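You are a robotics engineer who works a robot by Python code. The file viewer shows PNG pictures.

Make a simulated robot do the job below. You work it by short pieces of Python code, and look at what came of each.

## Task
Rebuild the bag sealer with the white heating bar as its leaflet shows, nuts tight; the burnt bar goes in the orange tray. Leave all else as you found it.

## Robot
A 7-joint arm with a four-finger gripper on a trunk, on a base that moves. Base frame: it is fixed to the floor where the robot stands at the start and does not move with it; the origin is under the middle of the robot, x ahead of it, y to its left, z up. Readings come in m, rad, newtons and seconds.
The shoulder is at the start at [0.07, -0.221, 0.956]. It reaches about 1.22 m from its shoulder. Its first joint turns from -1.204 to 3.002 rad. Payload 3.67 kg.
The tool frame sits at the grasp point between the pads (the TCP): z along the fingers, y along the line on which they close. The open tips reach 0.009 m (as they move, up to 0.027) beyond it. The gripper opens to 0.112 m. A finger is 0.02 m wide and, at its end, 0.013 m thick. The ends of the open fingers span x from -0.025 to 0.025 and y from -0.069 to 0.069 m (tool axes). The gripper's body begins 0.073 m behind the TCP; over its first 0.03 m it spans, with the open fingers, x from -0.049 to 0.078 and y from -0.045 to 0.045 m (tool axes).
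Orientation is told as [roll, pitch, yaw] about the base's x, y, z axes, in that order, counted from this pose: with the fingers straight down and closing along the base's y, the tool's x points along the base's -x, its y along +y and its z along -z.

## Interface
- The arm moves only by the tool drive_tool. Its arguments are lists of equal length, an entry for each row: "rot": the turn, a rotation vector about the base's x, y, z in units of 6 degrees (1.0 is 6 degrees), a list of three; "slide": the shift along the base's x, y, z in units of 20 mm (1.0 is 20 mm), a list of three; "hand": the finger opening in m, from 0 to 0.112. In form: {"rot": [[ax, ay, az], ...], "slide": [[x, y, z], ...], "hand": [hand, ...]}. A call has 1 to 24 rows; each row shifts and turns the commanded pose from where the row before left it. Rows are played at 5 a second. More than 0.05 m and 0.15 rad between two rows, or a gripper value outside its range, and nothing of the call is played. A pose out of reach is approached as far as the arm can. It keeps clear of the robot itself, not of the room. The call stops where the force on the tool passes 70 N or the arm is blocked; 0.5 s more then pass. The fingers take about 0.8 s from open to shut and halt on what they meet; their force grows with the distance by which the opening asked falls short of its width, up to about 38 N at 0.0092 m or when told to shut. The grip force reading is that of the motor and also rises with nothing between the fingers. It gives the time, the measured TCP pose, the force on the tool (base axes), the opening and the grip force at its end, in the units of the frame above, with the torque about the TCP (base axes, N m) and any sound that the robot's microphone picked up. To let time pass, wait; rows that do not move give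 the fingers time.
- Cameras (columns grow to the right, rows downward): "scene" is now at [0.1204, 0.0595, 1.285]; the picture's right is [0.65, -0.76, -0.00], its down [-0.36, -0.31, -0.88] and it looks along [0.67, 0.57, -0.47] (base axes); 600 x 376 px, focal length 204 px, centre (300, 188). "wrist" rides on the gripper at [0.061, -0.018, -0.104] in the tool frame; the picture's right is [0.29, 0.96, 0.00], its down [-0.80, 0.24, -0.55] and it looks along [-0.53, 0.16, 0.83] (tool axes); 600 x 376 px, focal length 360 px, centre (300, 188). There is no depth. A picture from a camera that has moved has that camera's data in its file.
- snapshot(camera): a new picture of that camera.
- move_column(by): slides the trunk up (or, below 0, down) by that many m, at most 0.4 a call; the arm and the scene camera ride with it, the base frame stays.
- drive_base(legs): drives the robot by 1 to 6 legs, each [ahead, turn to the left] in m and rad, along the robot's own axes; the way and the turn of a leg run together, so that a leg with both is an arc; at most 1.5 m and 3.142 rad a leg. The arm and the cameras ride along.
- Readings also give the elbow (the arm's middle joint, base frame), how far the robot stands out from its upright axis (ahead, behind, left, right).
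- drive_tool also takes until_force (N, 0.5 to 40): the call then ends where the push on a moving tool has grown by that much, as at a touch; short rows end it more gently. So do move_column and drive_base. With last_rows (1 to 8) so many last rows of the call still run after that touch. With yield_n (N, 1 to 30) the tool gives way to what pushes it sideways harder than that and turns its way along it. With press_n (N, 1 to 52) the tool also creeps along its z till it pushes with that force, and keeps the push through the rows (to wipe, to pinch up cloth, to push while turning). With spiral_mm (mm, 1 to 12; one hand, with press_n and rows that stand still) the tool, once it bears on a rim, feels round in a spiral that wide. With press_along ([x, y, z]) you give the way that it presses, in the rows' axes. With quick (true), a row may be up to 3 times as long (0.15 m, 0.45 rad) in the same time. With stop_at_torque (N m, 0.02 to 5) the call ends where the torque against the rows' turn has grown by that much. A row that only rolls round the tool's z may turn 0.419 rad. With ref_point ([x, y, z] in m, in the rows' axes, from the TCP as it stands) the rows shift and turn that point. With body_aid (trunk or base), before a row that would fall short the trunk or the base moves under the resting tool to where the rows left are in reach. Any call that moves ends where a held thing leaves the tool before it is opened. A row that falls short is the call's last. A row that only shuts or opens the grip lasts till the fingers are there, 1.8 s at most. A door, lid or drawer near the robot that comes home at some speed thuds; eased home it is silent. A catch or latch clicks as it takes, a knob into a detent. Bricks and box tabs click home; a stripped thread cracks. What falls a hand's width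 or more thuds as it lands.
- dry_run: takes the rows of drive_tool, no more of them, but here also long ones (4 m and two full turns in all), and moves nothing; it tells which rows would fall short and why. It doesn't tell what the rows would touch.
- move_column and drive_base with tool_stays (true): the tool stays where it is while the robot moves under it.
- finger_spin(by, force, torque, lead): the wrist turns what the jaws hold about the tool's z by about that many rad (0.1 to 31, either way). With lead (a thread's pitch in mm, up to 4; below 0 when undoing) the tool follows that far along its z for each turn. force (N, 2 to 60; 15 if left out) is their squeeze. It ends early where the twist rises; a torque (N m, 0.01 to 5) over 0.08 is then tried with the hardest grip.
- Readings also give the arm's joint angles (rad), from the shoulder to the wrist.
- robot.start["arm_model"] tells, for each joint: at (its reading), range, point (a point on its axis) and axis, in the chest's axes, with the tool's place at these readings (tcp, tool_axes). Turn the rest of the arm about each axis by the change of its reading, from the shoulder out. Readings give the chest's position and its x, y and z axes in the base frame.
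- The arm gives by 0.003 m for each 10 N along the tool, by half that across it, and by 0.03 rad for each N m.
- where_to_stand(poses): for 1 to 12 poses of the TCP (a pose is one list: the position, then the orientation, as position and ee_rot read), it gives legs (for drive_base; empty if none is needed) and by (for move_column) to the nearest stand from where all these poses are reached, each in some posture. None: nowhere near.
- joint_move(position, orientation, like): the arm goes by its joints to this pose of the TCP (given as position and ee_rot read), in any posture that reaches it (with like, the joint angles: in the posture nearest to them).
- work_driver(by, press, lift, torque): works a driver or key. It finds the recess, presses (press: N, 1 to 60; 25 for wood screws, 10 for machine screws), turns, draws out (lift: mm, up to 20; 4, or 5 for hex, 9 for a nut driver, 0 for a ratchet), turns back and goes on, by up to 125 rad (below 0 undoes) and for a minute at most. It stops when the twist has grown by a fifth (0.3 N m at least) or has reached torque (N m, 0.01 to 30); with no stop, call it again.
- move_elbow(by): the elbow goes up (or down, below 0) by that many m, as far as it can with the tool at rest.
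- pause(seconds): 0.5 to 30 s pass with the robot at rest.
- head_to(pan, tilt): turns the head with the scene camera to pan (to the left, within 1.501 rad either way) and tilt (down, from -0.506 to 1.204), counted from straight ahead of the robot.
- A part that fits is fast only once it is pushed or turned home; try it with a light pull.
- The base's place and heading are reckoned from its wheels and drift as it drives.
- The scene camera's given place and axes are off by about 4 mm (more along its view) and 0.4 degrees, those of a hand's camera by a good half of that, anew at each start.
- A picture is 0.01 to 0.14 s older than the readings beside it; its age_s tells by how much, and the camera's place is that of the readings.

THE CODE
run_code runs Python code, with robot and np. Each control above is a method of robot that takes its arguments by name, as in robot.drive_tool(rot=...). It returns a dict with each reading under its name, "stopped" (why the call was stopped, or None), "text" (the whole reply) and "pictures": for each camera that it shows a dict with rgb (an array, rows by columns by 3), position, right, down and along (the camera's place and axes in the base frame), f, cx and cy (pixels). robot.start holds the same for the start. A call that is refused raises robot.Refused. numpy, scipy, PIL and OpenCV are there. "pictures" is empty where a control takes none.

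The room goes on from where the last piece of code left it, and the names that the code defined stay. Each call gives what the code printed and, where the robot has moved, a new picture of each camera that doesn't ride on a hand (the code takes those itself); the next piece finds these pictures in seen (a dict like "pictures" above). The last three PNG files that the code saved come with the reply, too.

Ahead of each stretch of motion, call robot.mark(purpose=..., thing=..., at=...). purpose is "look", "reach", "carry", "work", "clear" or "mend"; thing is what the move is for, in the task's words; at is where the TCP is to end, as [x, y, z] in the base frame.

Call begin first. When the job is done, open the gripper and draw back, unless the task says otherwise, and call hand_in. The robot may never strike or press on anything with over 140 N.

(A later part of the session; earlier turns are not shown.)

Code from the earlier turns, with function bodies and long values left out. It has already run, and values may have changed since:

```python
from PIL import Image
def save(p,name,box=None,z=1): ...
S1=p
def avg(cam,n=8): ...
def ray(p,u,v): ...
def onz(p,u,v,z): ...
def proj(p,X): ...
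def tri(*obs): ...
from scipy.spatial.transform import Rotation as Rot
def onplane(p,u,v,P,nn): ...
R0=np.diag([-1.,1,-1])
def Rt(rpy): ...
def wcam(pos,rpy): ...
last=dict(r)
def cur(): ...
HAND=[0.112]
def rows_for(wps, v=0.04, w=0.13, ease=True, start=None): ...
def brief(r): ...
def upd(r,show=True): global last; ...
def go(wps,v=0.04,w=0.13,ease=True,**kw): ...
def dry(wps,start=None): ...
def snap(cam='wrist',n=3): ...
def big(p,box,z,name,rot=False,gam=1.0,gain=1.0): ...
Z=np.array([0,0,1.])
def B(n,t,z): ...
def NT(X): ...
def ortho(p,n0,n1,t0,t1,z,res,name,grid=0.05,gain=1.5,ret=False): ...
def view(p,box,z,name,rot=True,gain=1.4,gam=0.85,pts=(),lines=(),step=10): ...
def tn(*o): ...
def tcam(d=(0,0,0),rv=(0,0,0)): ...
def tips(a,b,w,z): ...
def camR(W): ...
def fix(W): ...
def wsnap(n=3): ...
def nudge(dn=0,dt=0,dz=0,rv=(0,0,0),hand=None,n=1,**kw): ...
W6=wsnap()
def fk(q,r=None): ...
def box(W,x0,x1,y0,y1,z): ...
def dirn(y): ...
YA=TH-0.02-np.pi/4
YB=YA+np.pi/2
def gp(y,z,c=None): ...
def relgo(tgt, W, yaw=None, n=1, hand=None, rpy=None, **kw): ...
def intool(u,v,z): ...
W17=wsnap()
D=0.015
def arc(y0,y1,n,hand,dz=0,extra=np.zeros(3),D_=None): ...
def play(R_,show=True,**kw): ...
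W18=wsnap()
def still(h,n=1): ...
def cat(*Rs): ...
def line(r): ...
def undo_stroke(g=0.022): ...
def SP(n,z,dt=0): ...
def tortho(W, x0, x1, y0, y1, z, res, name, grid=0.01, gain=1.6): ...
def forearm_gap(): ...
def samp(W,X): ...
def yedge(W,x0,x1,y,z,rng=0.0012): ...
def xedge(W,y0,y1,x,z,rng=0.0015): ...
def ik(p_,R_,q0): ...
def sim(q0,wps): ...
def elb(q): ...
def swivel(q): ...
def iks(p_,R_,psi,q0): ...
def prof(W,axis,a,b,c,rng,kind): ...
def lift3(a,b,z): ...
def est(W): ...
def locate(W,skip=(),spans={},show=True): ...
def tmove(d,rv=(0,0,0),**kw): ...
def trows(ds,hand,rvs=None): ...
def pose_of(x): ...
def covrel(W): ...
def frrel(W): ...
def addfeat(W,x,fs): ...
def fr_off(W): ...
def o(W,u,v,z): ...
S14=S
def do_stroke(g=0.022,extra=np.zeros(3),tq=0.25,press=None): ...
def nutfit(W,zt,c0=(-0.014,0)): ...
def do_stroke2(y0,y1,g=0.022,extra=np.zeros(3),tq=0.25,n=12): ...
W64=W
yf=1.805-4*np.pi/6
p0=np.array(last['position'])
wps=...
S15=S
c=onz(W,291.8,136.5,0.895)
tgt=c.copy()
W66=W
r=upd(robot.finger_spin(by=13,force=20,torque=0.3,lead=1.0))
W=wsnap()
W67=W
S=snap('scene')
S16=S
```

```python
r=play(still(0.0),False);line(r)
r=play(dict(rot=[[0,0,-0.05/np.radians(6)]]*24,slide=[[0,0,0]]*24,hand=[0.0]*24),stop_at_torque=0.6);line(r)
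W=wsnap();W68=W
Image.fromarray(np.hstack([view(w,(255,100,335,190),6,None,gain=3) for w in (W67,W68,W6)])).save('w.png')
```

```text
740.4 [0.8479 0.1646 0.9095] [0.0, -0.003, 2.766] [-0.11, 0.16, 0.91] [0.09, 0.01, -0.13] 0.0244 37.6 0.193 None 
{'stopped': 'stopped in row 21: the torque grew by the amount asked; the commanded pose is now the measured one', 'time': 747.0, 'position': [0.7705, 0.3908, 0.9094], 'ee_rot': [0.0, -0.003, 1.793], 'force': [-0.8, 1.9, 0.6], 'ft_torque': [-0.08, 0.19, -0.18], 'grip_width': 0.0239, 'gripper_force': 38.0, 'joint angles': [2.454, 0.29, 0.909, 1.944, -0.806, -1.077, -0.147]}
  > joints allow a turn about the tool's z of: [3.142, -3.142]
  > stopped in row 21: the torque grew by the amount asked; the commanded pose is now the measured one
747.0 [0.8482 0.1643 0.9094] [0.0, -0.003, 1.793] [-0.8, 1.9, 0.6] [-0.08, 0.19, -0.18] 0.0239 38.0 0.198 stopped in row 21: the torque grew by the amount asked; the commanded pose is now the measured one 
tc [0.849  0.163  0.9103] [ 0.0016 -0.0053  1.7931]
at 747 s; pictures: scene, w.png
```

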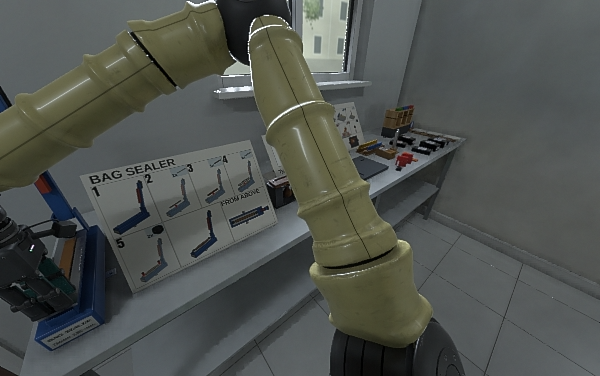

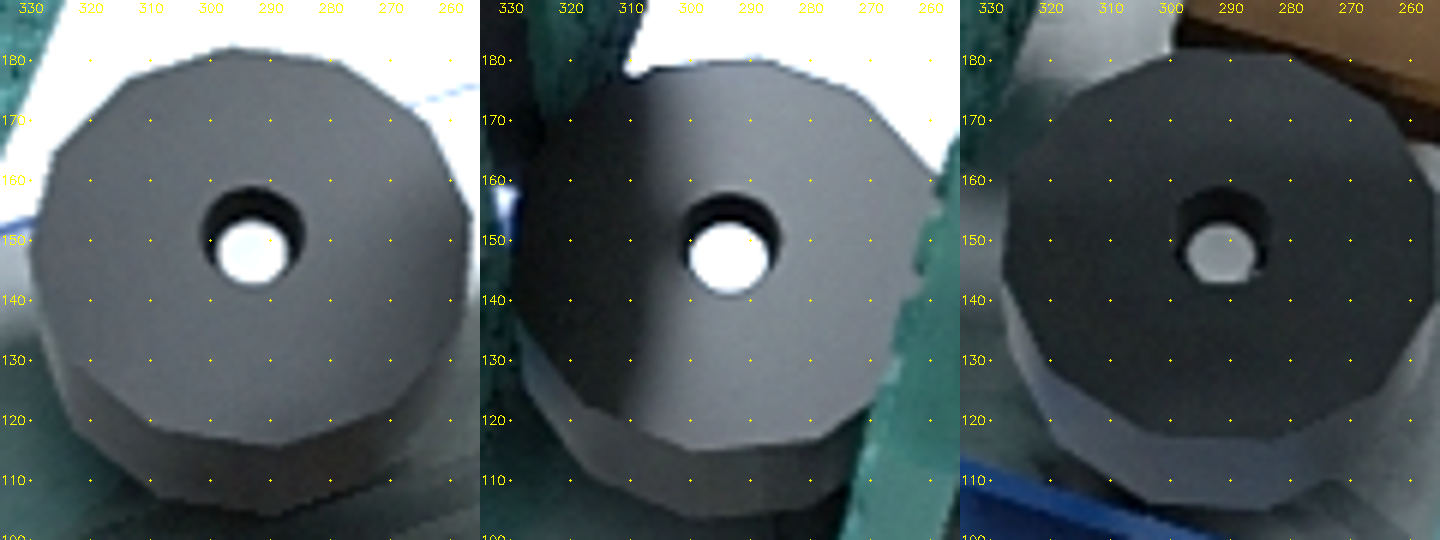

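```python
f=nutfit(W64,0.0198,intool(284,176.2,0.0198)[:2]);print(f)
ph=np.radians(f[0][1]);y1=-0.4886-ph+np.pi/2
while y1>YB+0.08: y1-=np.pi/6
print(y1)
p0=np.array(last['position'])
HP=gp(y1,0.927)-0.003*dirn(y1)
wps=[(p0+Z*0.033,(0,0,1.7),0.04),(B(1.03,0.15,0.945),(0,0,y1),0.04),(HP,(0,0,y1),0.04)]
dry(wps+[(gp(y1,0.912),None,None),(gp(YA,0.912),(0,0,YA),None)])
q=sim(last['joint angles'],[(gp(y1,0.912),(0,0,y1))]);print(q,swivel(q))
_l=last;last=dict(last,elbow=elb(q),position=gp(y1,0.912),ee_rot=[0,0,y1]);gap=forearm_gap();last=_l;print(gap)
if gap>0.075:
    robot.mark(purpose="clear",thing="front nut",at=wps[0][0].tolist())
    r=play(still(0.04),False)
    robot.mark(purpose="reach",thing="rear nut",at=gp(y1,0.912).tolist())
    r=go(wps,v=[0.018,0.03,0.018])
    print(NT(r['position']),swivel(last['joint angles']),forearm_gap())
    W=wsnap();W69=W
    view(W,(220,70,370,230),5.5,'w.png',step=10,gain=2)
    S=snap('scene');S17=S
    view(S,(20,200,120,350),7,'s.png',rot=False,step=20)
```

```text
[(np.float64(-2.762397521270278), np.float64(8.0), array([-13.571 ,  -0.2094,  13.5021])), (np.float64(-2.761952818492286), np.float64(7.0), array([-13.5789,  -0.2209,  13.497 ])), (np.float64(-2.7536906339771456), np.float64(9.0), array([-13.564 ,  -0.1994,  13.5066]))]
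0.9425699866353502
every row is in reach
[ 2.3172  0.178   0.6981  1.4237 -0.6563 -1.179   0.2503] 0.6132500309137522
0.09905052017508542
{'stopped': None, 'time': 750.9, 'position': [0.9916, 0.4416, 0.9289], 'ee_rot': [0.0, 0.0, 0.946], 'force': [-0.5, 0.4, -0.5], 'ft_torque': [-0.03, 0.01, -0.04], 'grip_width': 0.04, 'gripper_force': 0.1, 'joint angles': [2.339, 0.175, 0.696, 1.415, -0.637, -1.199, 0.237]}
  > joints allow a turn about the tool's z of: [2.793, -3.491]
[1.0747 0.1525 0.9289] 0.6050965296127769 0.11333183163667883
tc [1.0747 0.1527 0.9291] [-0.0002  0.0011  0.9456]
at 751 s; pictures: scene, w.png, s.png
```

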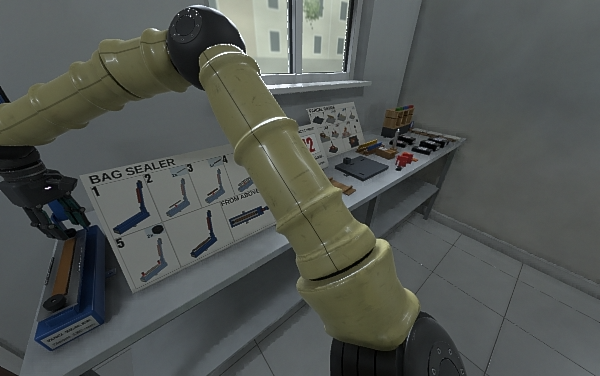

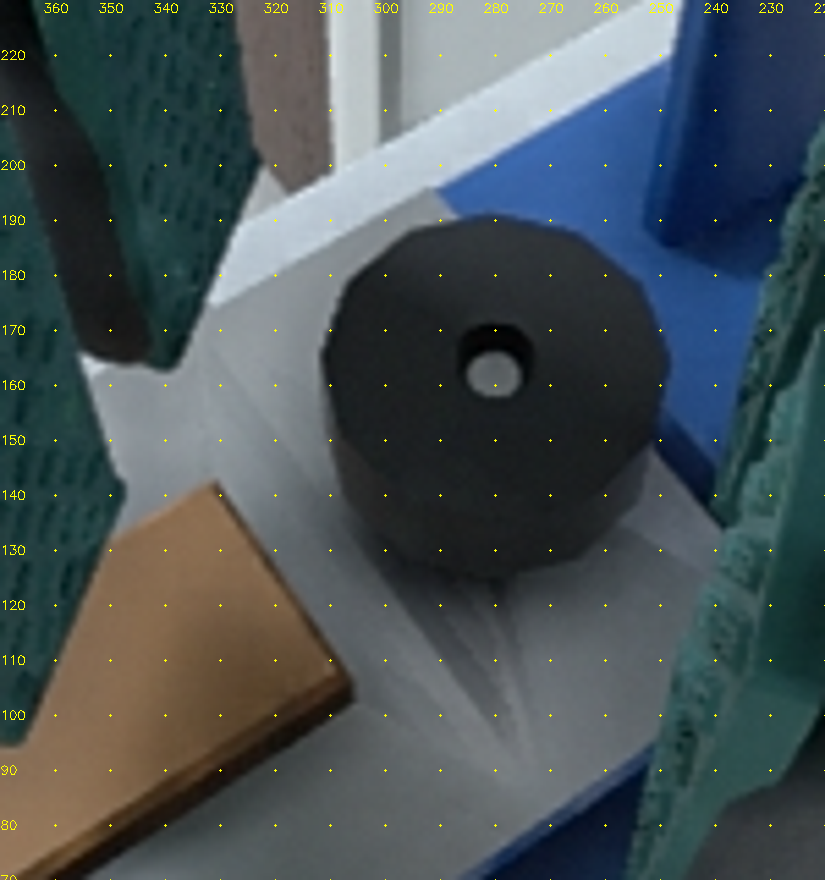

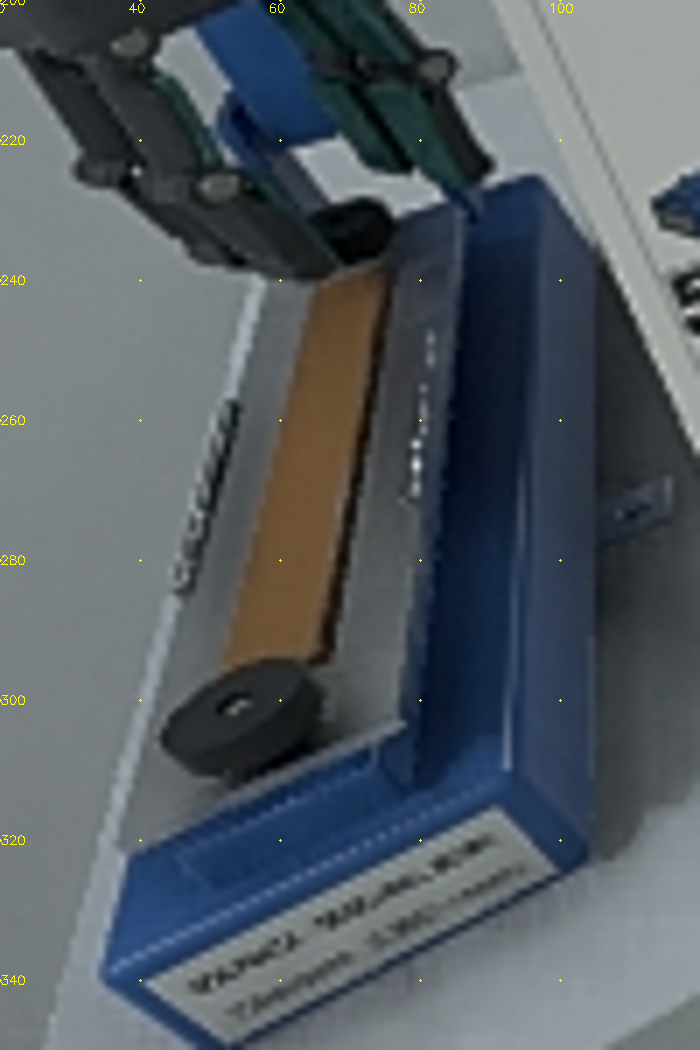

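```python
c=onz(W,280,164.6,0.8934);print(NT(c),nutfit(W,0.0357,intool(280,164.6,0.0357)[:2])[0])
tgt=gp(y1,0.9118,c)
r=relgo(tgt,W,yaw=y1,n=5,hand=0.036)
W=wsnap();W70=W
print(NT(tgt),NT(r['position']))
tortho(W,-0.04,0.02,-0.03,0.03,(W['tc'][2]+r['position'][2])/2-0.8934,0.0001,'t.png',grid=0.005,gain=2.2)
```

```text
[1.0894 0.1625 0.8934] (np.float64(-3.3683223191428184), np.float64(-1.0), array([-17.9023,  -1.4276,  13.6463]))
{'stopped': None, 'time': 752.2, 'position': [0.9947, 0.4417, 0.9099], 'ee_rot': [0.001, 0.0, 0.946], 'force': [0.2, -0.1, 0.8], 'ft_torque': [0.02, 0.04, 0.03], 'grip_width': 0.0358, 'gripper_force': 0.1, 'joint angles': [2.323, 0.171, 0.686, 1.421, -0.641, -1.175, 0.237]}
  > joints allow a turn about the tool's z of: [2.793, -3.491]
tc [1.0767 0.1508 0.9117] [ 0.0008 -0.0001  0.945 ]
[1.0776 0.1533 0.9118] [1.0777 0.1518 0.9099]
at 752 s; pictures: scene, t.png
```

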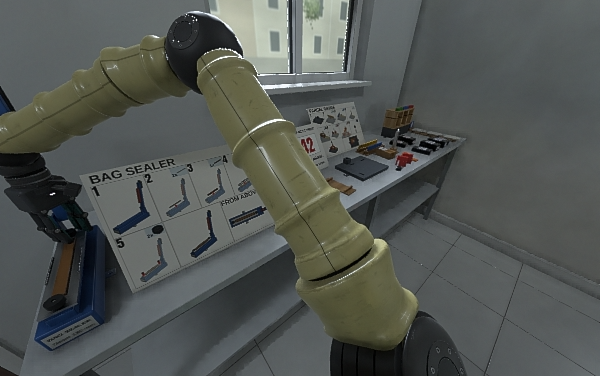

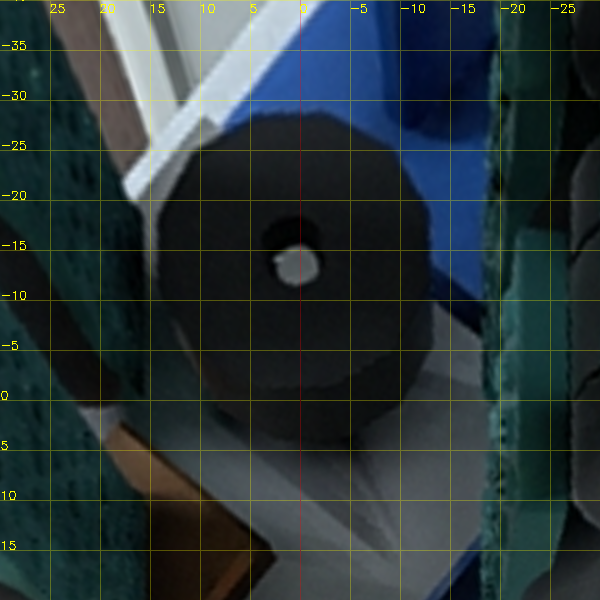

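```python
robot.mark(purpose="work",thing="rear nut",at=gp(0.0,0.9115).tolist())
r=play(dict(rot=[[0,0,0]],slide=[(B(-0.0003,0.0005,0.0004)/0.02).tolist()],hand=[0.036]) if False else still(0.0),False);line(r)
r=play(arc(y1,YA,24,0.0,-0.0001),stop_at_torque=0.62);line(r)
W=wsnap();W71=W
Image.fromarray(np.hstack([view(w,(230,100,340,230),4.3,None,step=10,gain=2.5) for w in (W70,W71,W17)])).save('w.png')
```

```text
752.7 [1.0774 0.1523 0.9101] [0.004, 0.002, 0.947] [-1.1, 0.34, 0.83] [0.12, 0.14, 0.06] 0.0273 37.7 0.098 None 
{'stopped': None, 'time': 757.9, 'position': [0.9891, 0.4618, 0.9102], 'ee_rot': [-0.001, 0.0, -0.524], 'force': [-3.2, -2.8, -0.4], 'ft_torque': [-0.01, -0.01, 0.13], 'grip_width': 0.0273, 'gripper_force': 38.0, 'joint angles': [2.423, -0.052, 0.4, 1.384, -0.251, -1.082, 1.473]}
  > joints allow a turn about the tool's z of: [1.222, -4.887]
757.9 [1.0779 0.1726 0.9102] [-0.001, 0.0, -0.524] [-3.2, -2.8, -0.4] [-0.01, -0.01, 0.13] 0.0273 38.0 0.116 None 
tc [1.0779 0.1713 0.9112] [-0.0034  0.0001 -0.5247]
at 758 s; pictures: scene, w.png
```

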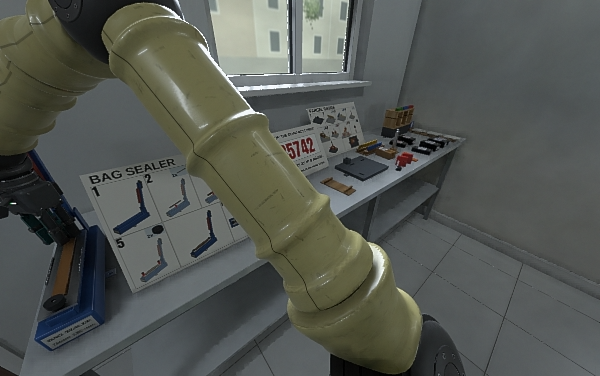

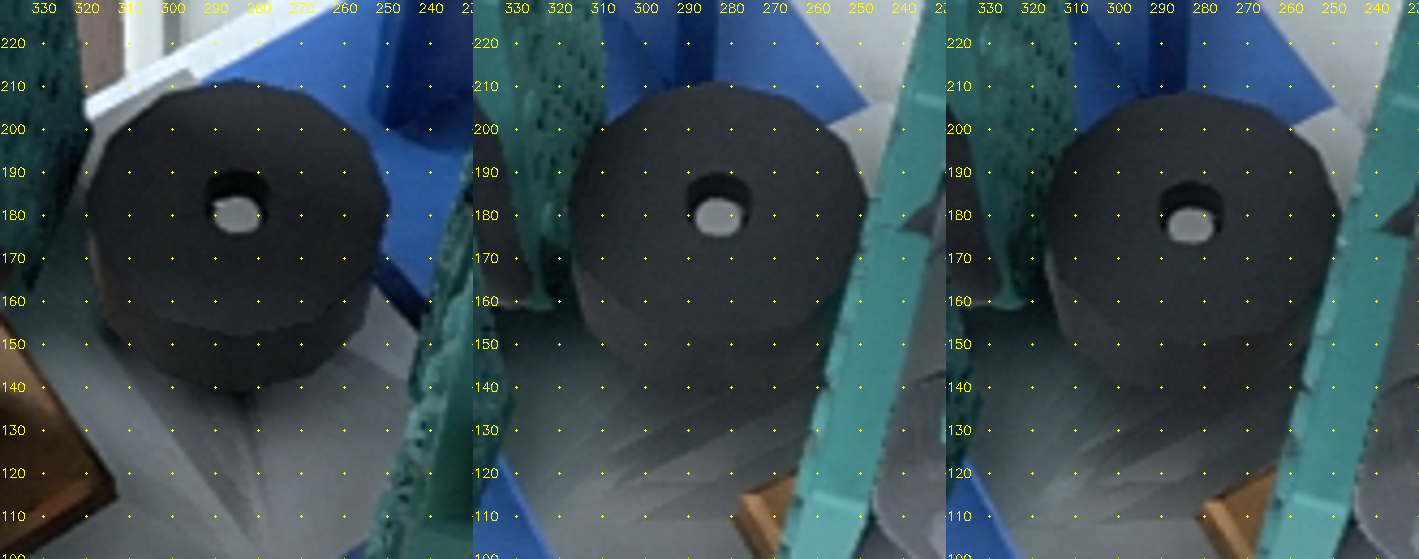

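```python
r=play(cat(still(0.035),arc(YA,YB,12,0.035,0.0006)),False);line(r)
r=play(still(0.0),False);line(r)
if np.linalg.norm(r['force'])<18:
    r=play(arc(YB,YA,24,0.0,-0.0001),stop_at_torque=0.62);line(r)
W=wsnap();W72=W
Image.fromarray(np.hstack([view(w,(230,100,340,230),4.3,None,step=10,gain=2.5) for w in (W71,W72,W17)])).save('w.png')
```

```text
761.5 [1.08   0.1499 0.9104] [0.002, -0.002, 1.046] [0.2, -1.2, 0.1] [0.03, 0.0, -0.03] 0.0349 0.1 0.097 None 
762.1 [1.0776 0.1511 0.9114] [0.0, -0.003, 1.047] [-0.61, 0.64, -0.26] [0.09, 0.16, 0.02] 0.027 38.3 0.098 None 
{'stopped': 'stopped in row 4: the torque grew by the amount asked; the commanded pose is now the measured one', 'time': 763.9, 'position': [0.9946, 0.4432, 0.9118], 'ee_rot': [0.0, -0.002, 0.879], 'force': [-1.8, 2.4, -0.2], 'ft_torque': [0.07, -0.01, 0.02], 'grip_width': 0.027, 'gripper_force': 38.0, 'joint angles': [2.33, 0.159, 0.67, 1.419, -0.623, -1.168, 0.293]}
  > joints allow a turn about the tool's z of: [2.618, -3.491]
  > stopped in row 4: the torque grew by the amount asked; the commanded pose is now the measured one
763.9 [1.078  0.1532 0.9118] [0.0, -0.002, 0.879] [-1.8, 2.4, -0.2] [0.07, -0.01, 0.02] 0.027 38.0 0.1 stopped in row 4: the torque grew by the amount asked; the commanded pose is now the measured one 
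tc [1.0777 0.1526 0.912 ] [ 0.0003 -0.0006  0.8783]
at 764 s; pictures: scene, w.png
```

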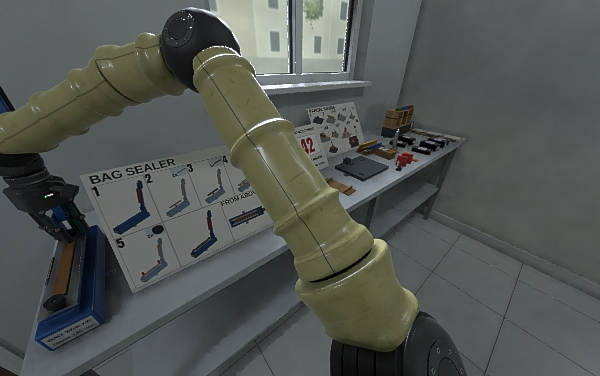

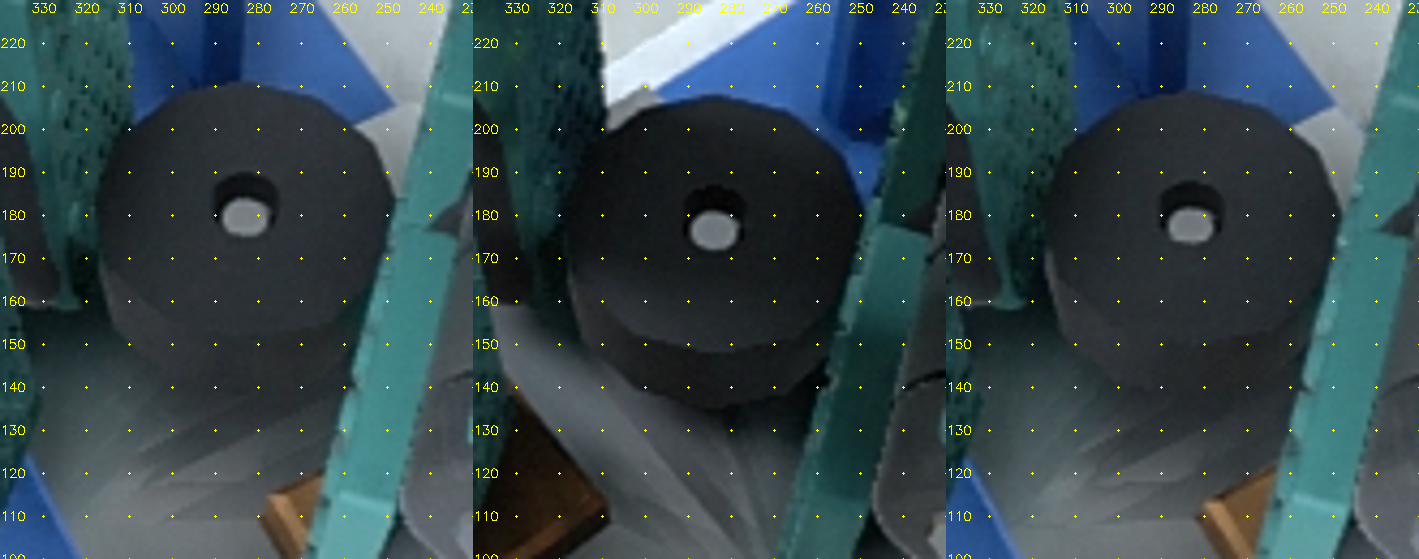

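```python
def tq_nut(r):
    F=np.array(r.get('mean force',r['force']));a=D*dirn(r['ee_rot'][2]);return r['ft_torque'][2]-np.cross(a,F)[2]
y=last['ee_rot'][2]
r=play(cat(arc(y,y-0.06,3,0.0),still(0.0,2)),False,stop_at_torque=0.8);line(r);print(tq_nut(r))
```

```text
765.8 [1.0777 0.1538 0.9117] [-0.003, -0.001, 0.834] [-1.85, 1.04, 0.27] [0.06, -0.27, 0.44] 0.027 38.1 0.101 None 
0.40896572642467605
at 766 s; pictures: scene
```

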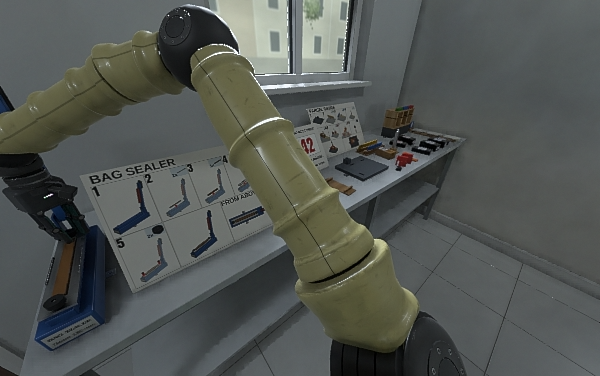

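```python
W73=wsnap()
y=last['ee_rot'][2]
r=play(cat(arc(y,y-0.045,3,0.0),still(0.0,2)),False,stop_at_torque=0.45);line(r);print(tq_nut(r))
W74=wsnap()
for w in (W71,W72,W73,W74):
    zt=w['tc'][2]-0.8932
    f=nutfit(w,zt,(-0.0147,-0.0001));yaw=Rot.from_matrix(w['Rt']@R0.T).as_euler('xyz')[2]
    print([x[1] for x in f],f[0][2],np.degrees(yaw)-np.mean([x[1] for x in f]))
```

```text
tc [1.077  0.1554 0.9105] [-0.0029 -0.0006  0.8351]
766.9 [1.077  0.1552 0.9098] [-0.001, -0.006, 0.784] [-2.58, 1.44, 0.38] [-0.04, -0.28, 0.24] 0.027 38.5 0.1 None 
0.1973784086941564
tc [1.0767 0.1539 0.9119] [-0.0023 -0.0048  0.7843]
[np.float64(-1.0), np.float64(0.0), np.float64(-2.0)] [-15.5684  -0.0139  13.5509] -29.061116864142534
[np.float64(0.0), np.float64(-1.0), np.float64(1.0)] [-14.5553   0.0146  13.5803] 50.320354862741006
[np.float64(0.0), np.float64(-1.0), np.float64(1.0)] [-13.5255  -0.1885  13.5089] 47.84673756191545
[np.float64(-1.0), np.float64(0.0), np.float64(-2.0)] [-14.4416   0.011   13.6555] 45.938122923000336
at 767 s; pictures: scene
```

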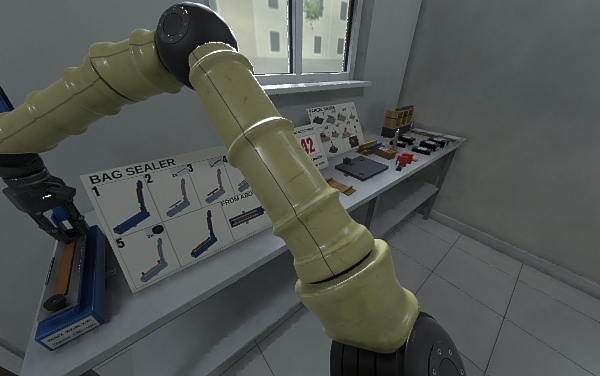

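```python
from scipy.ndimage import map_coordinates
def prof(w,u,v):
    vs=np.arange(v-11,v+11,0.05);g=np.asarray(w['rgb']).mean(2)
    P=np.mean([map_coordinates(g,[vs-0.5,np.full_like(vs,u+du-0.5)],order=1) for du in (-1,0,1)],0)
    k=P.argmax();lo=P[k:].min();j=k+P[k:].argmin();top=P[k]
    e1=vs[k+np.argmax(P[k:]<(top+lo)/2)];out=P[-20:].mean();e2=vs[j+np.argmax(P[j:]>(out+lo)/2)]
    e0=vs[np.argmax(P>(top+P[:20].mean())/2)]
    return np.round([e0,e1,e2,e1-e0,e2-e1],2)
for nm,w,uv in [('rear first',W17,(283,181)),('rear first b',W18,(283,181)),('rear snug',W64,(284,176.3)),('rear',W71,(283.2,182.5)),('rear now',W74,(284,179.5)),('front first',W6,(291.4,150.7)),('front snug',W67,(293,150.7)),('front now',W68,(293.5,149.8))]:
    print(nm,prof(w,*uv))
Image.fromarray(np.hstack([view(w,(268,165,298,197),14,None,step=10,gain=g_,gam=1.0) for w,g_ in ((W71,4),(W74,4),(W17,4))])).save('w2.png')
```

```text
rear first [173.7  181.35 187.8    7.65   6.45]
rear first b [173.75 181.2  187.95   7.45   6.75]
rear snug [169.3  177.15 183.15   7.85   6.  ]
rear [175.35 183.65 189.85   8.3    6.2 ]
rear now [172.75 181.05 186.95   8.3    5.9 ]
front first [142.95 152.3  158.8    9.35   6.5 ]
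front snug [142.95 152.85 158.8    9.9    5.95]
front now [141.95 152.15 157.8   10.2    5.65]
at 767 s; pictures: w2.png
```

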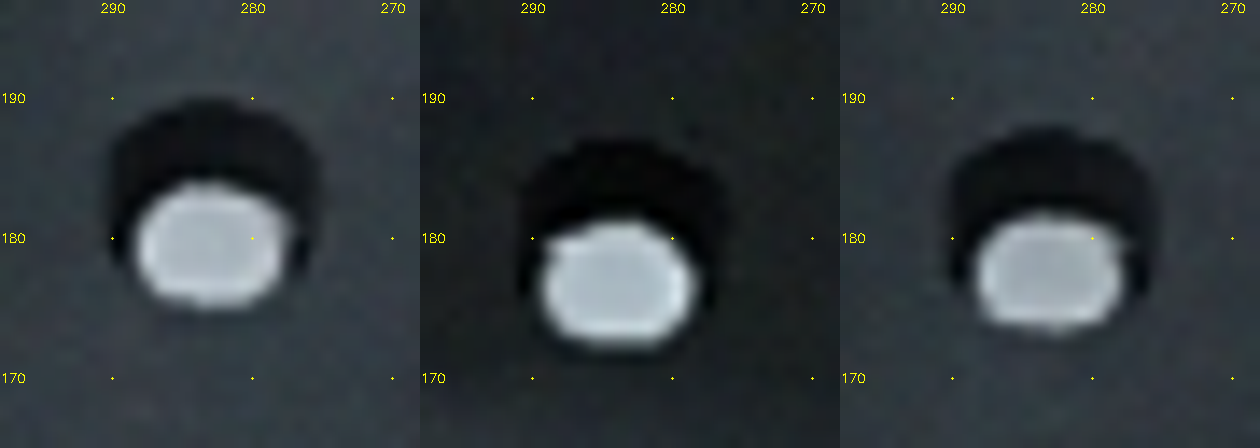

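```python
p0=np.array(last['position']);y=last['ee_rot'][2]
END=B(0.76,0.12,1.03)
wps=[(p0-0.014*dirn(y)+Z*0.028,None,0.045),(B(1.0,0.155,0.965),(0,0,0.7),0.06),(END,(0,0,0.5),0.09)]
dry(wps)
robot.mark(purpose="clear",thing="rear nut",at=END.tolist())
r=play(still(0.04),False)
r=go(wps,v=[0.015,0.03,0.035])
print(NT(r['position']))
W=wsnap();W75=W
view(W,(0,0,600,376),2,'w.png',step=1000)
S=snap('scene');S18=S
view(S,(0,90,140,360),4.5,'s.png',rot=False,step=1000)
```

```text
every row is in reach
{'stopped': None, 'time': 770.8, 'position': [0.6939, 0.3241, 1.0313], 'ee_rot': [0.003, 0.005, 0.495], 'force': [0.2, -0.3, -0.9], 'ft_torque': [0.01, -0.02, -0.03], 'grip_width': 0.0897, 'gripper_force': 0.0, 'joint angles': [2.796, 0.305, 0.855, 2.047, -0.503, -1.136, 1.018]}
  > joints allow a turn about the tool's z of: [2.269, -4.712]
[0.7562 0.1212 1.0313]
tc [0.7567 0.1211 1.0314] [0.0039 0.0049 0.495 ]
at 771 s; pictures: scene, w.png, s.png
```

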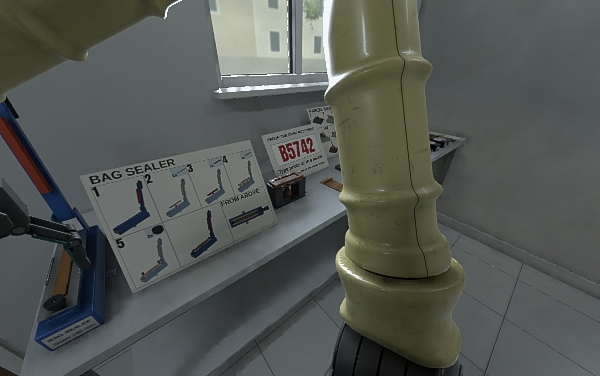

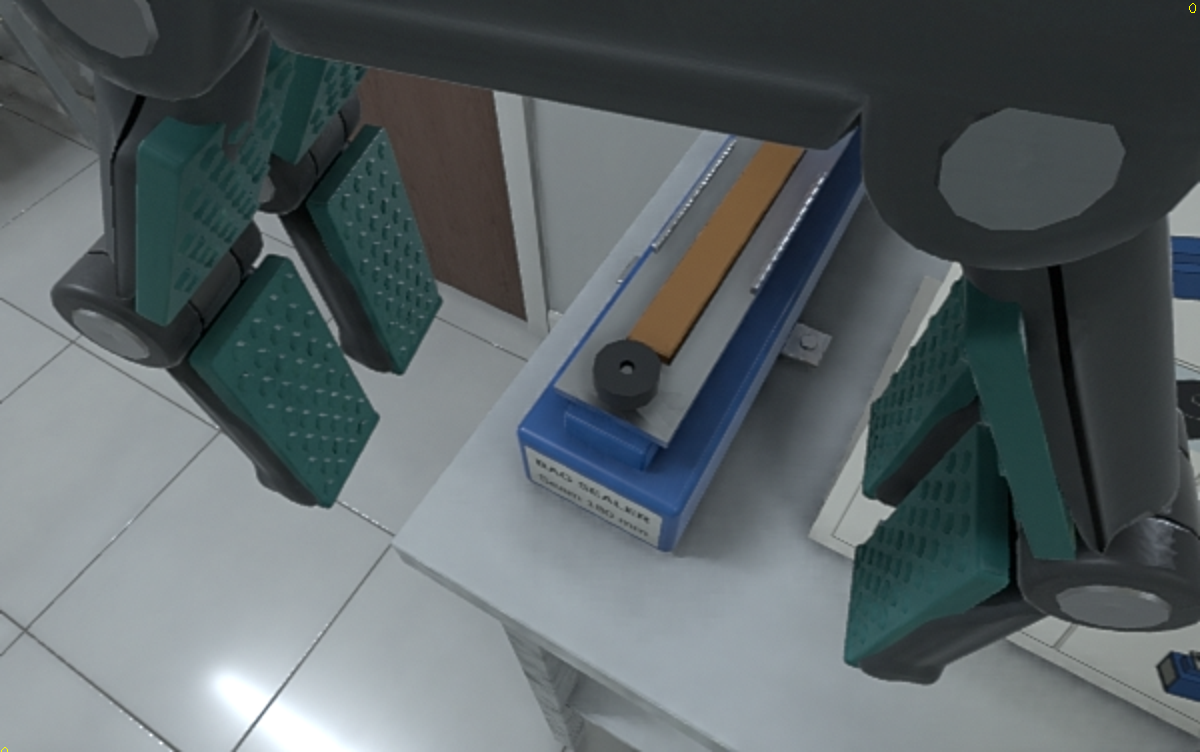

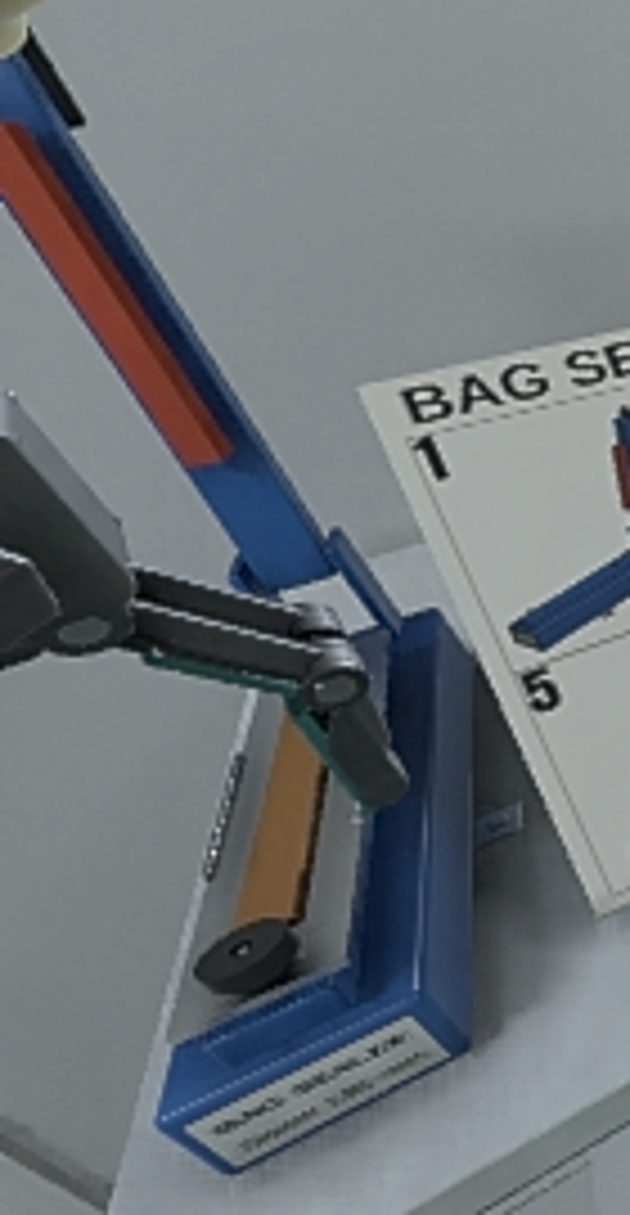

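```python
ims=[ortho(s,0.72,1.3,-0.9,0.3,0.80,0.0012,None,grid=0.1,gain=1.5) for s in (S1,S18)]
Image.fromarray(np.vstack(ims)).save('o.png')
view(S18,(75,130,345,300),5,'l.png',rot=False,step=1000)
```

```text
at 771 s; pictures: o.png, l.png
```

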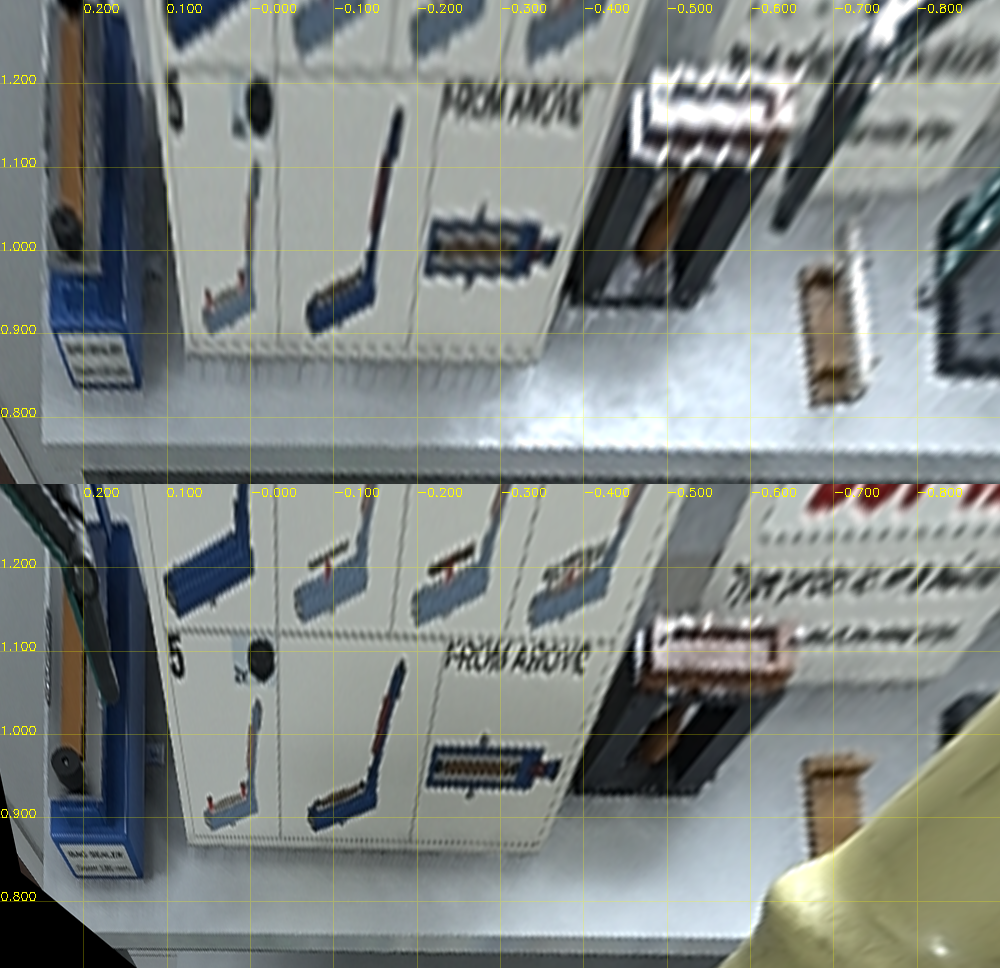

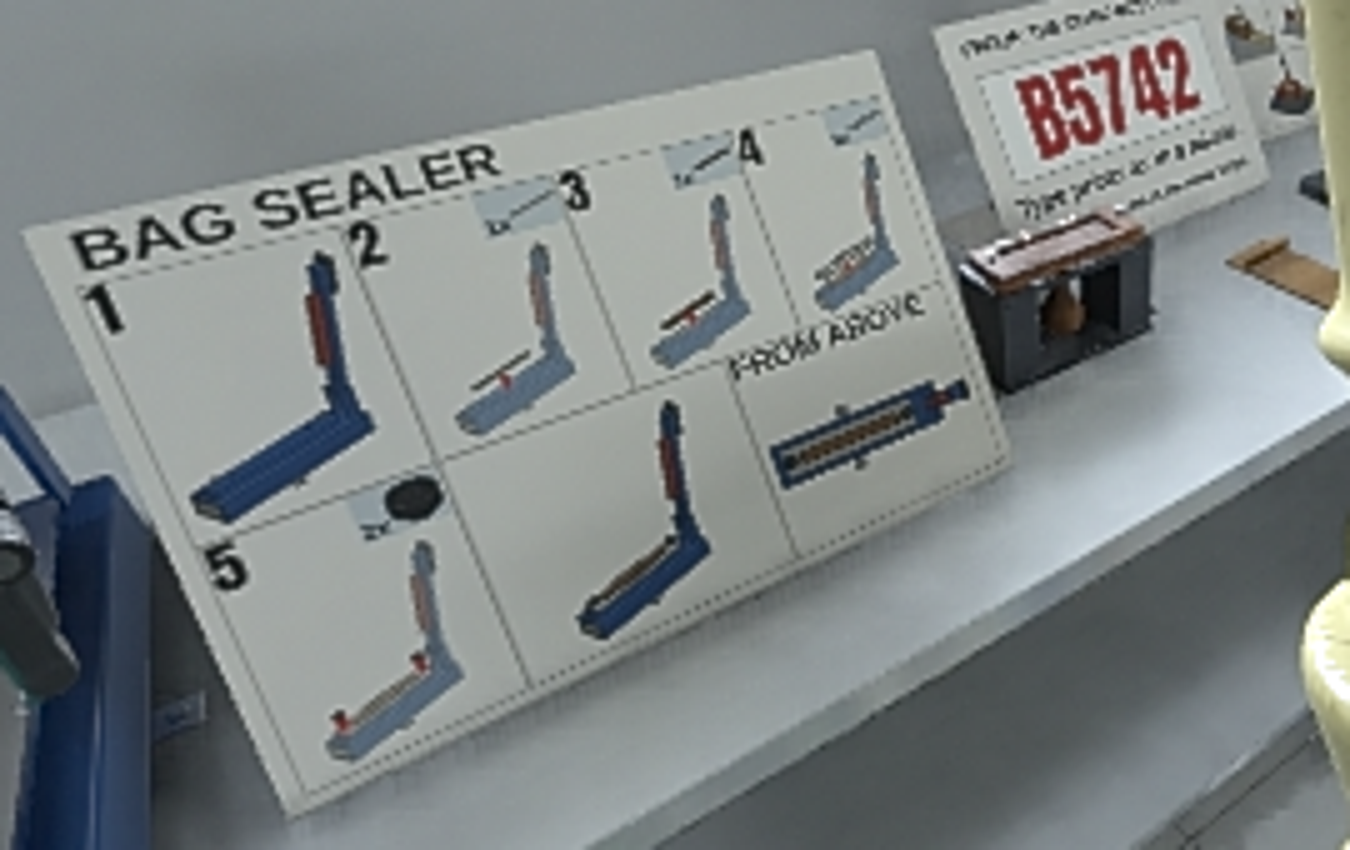

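Request:
hand_in()

```text
Handed in.
```

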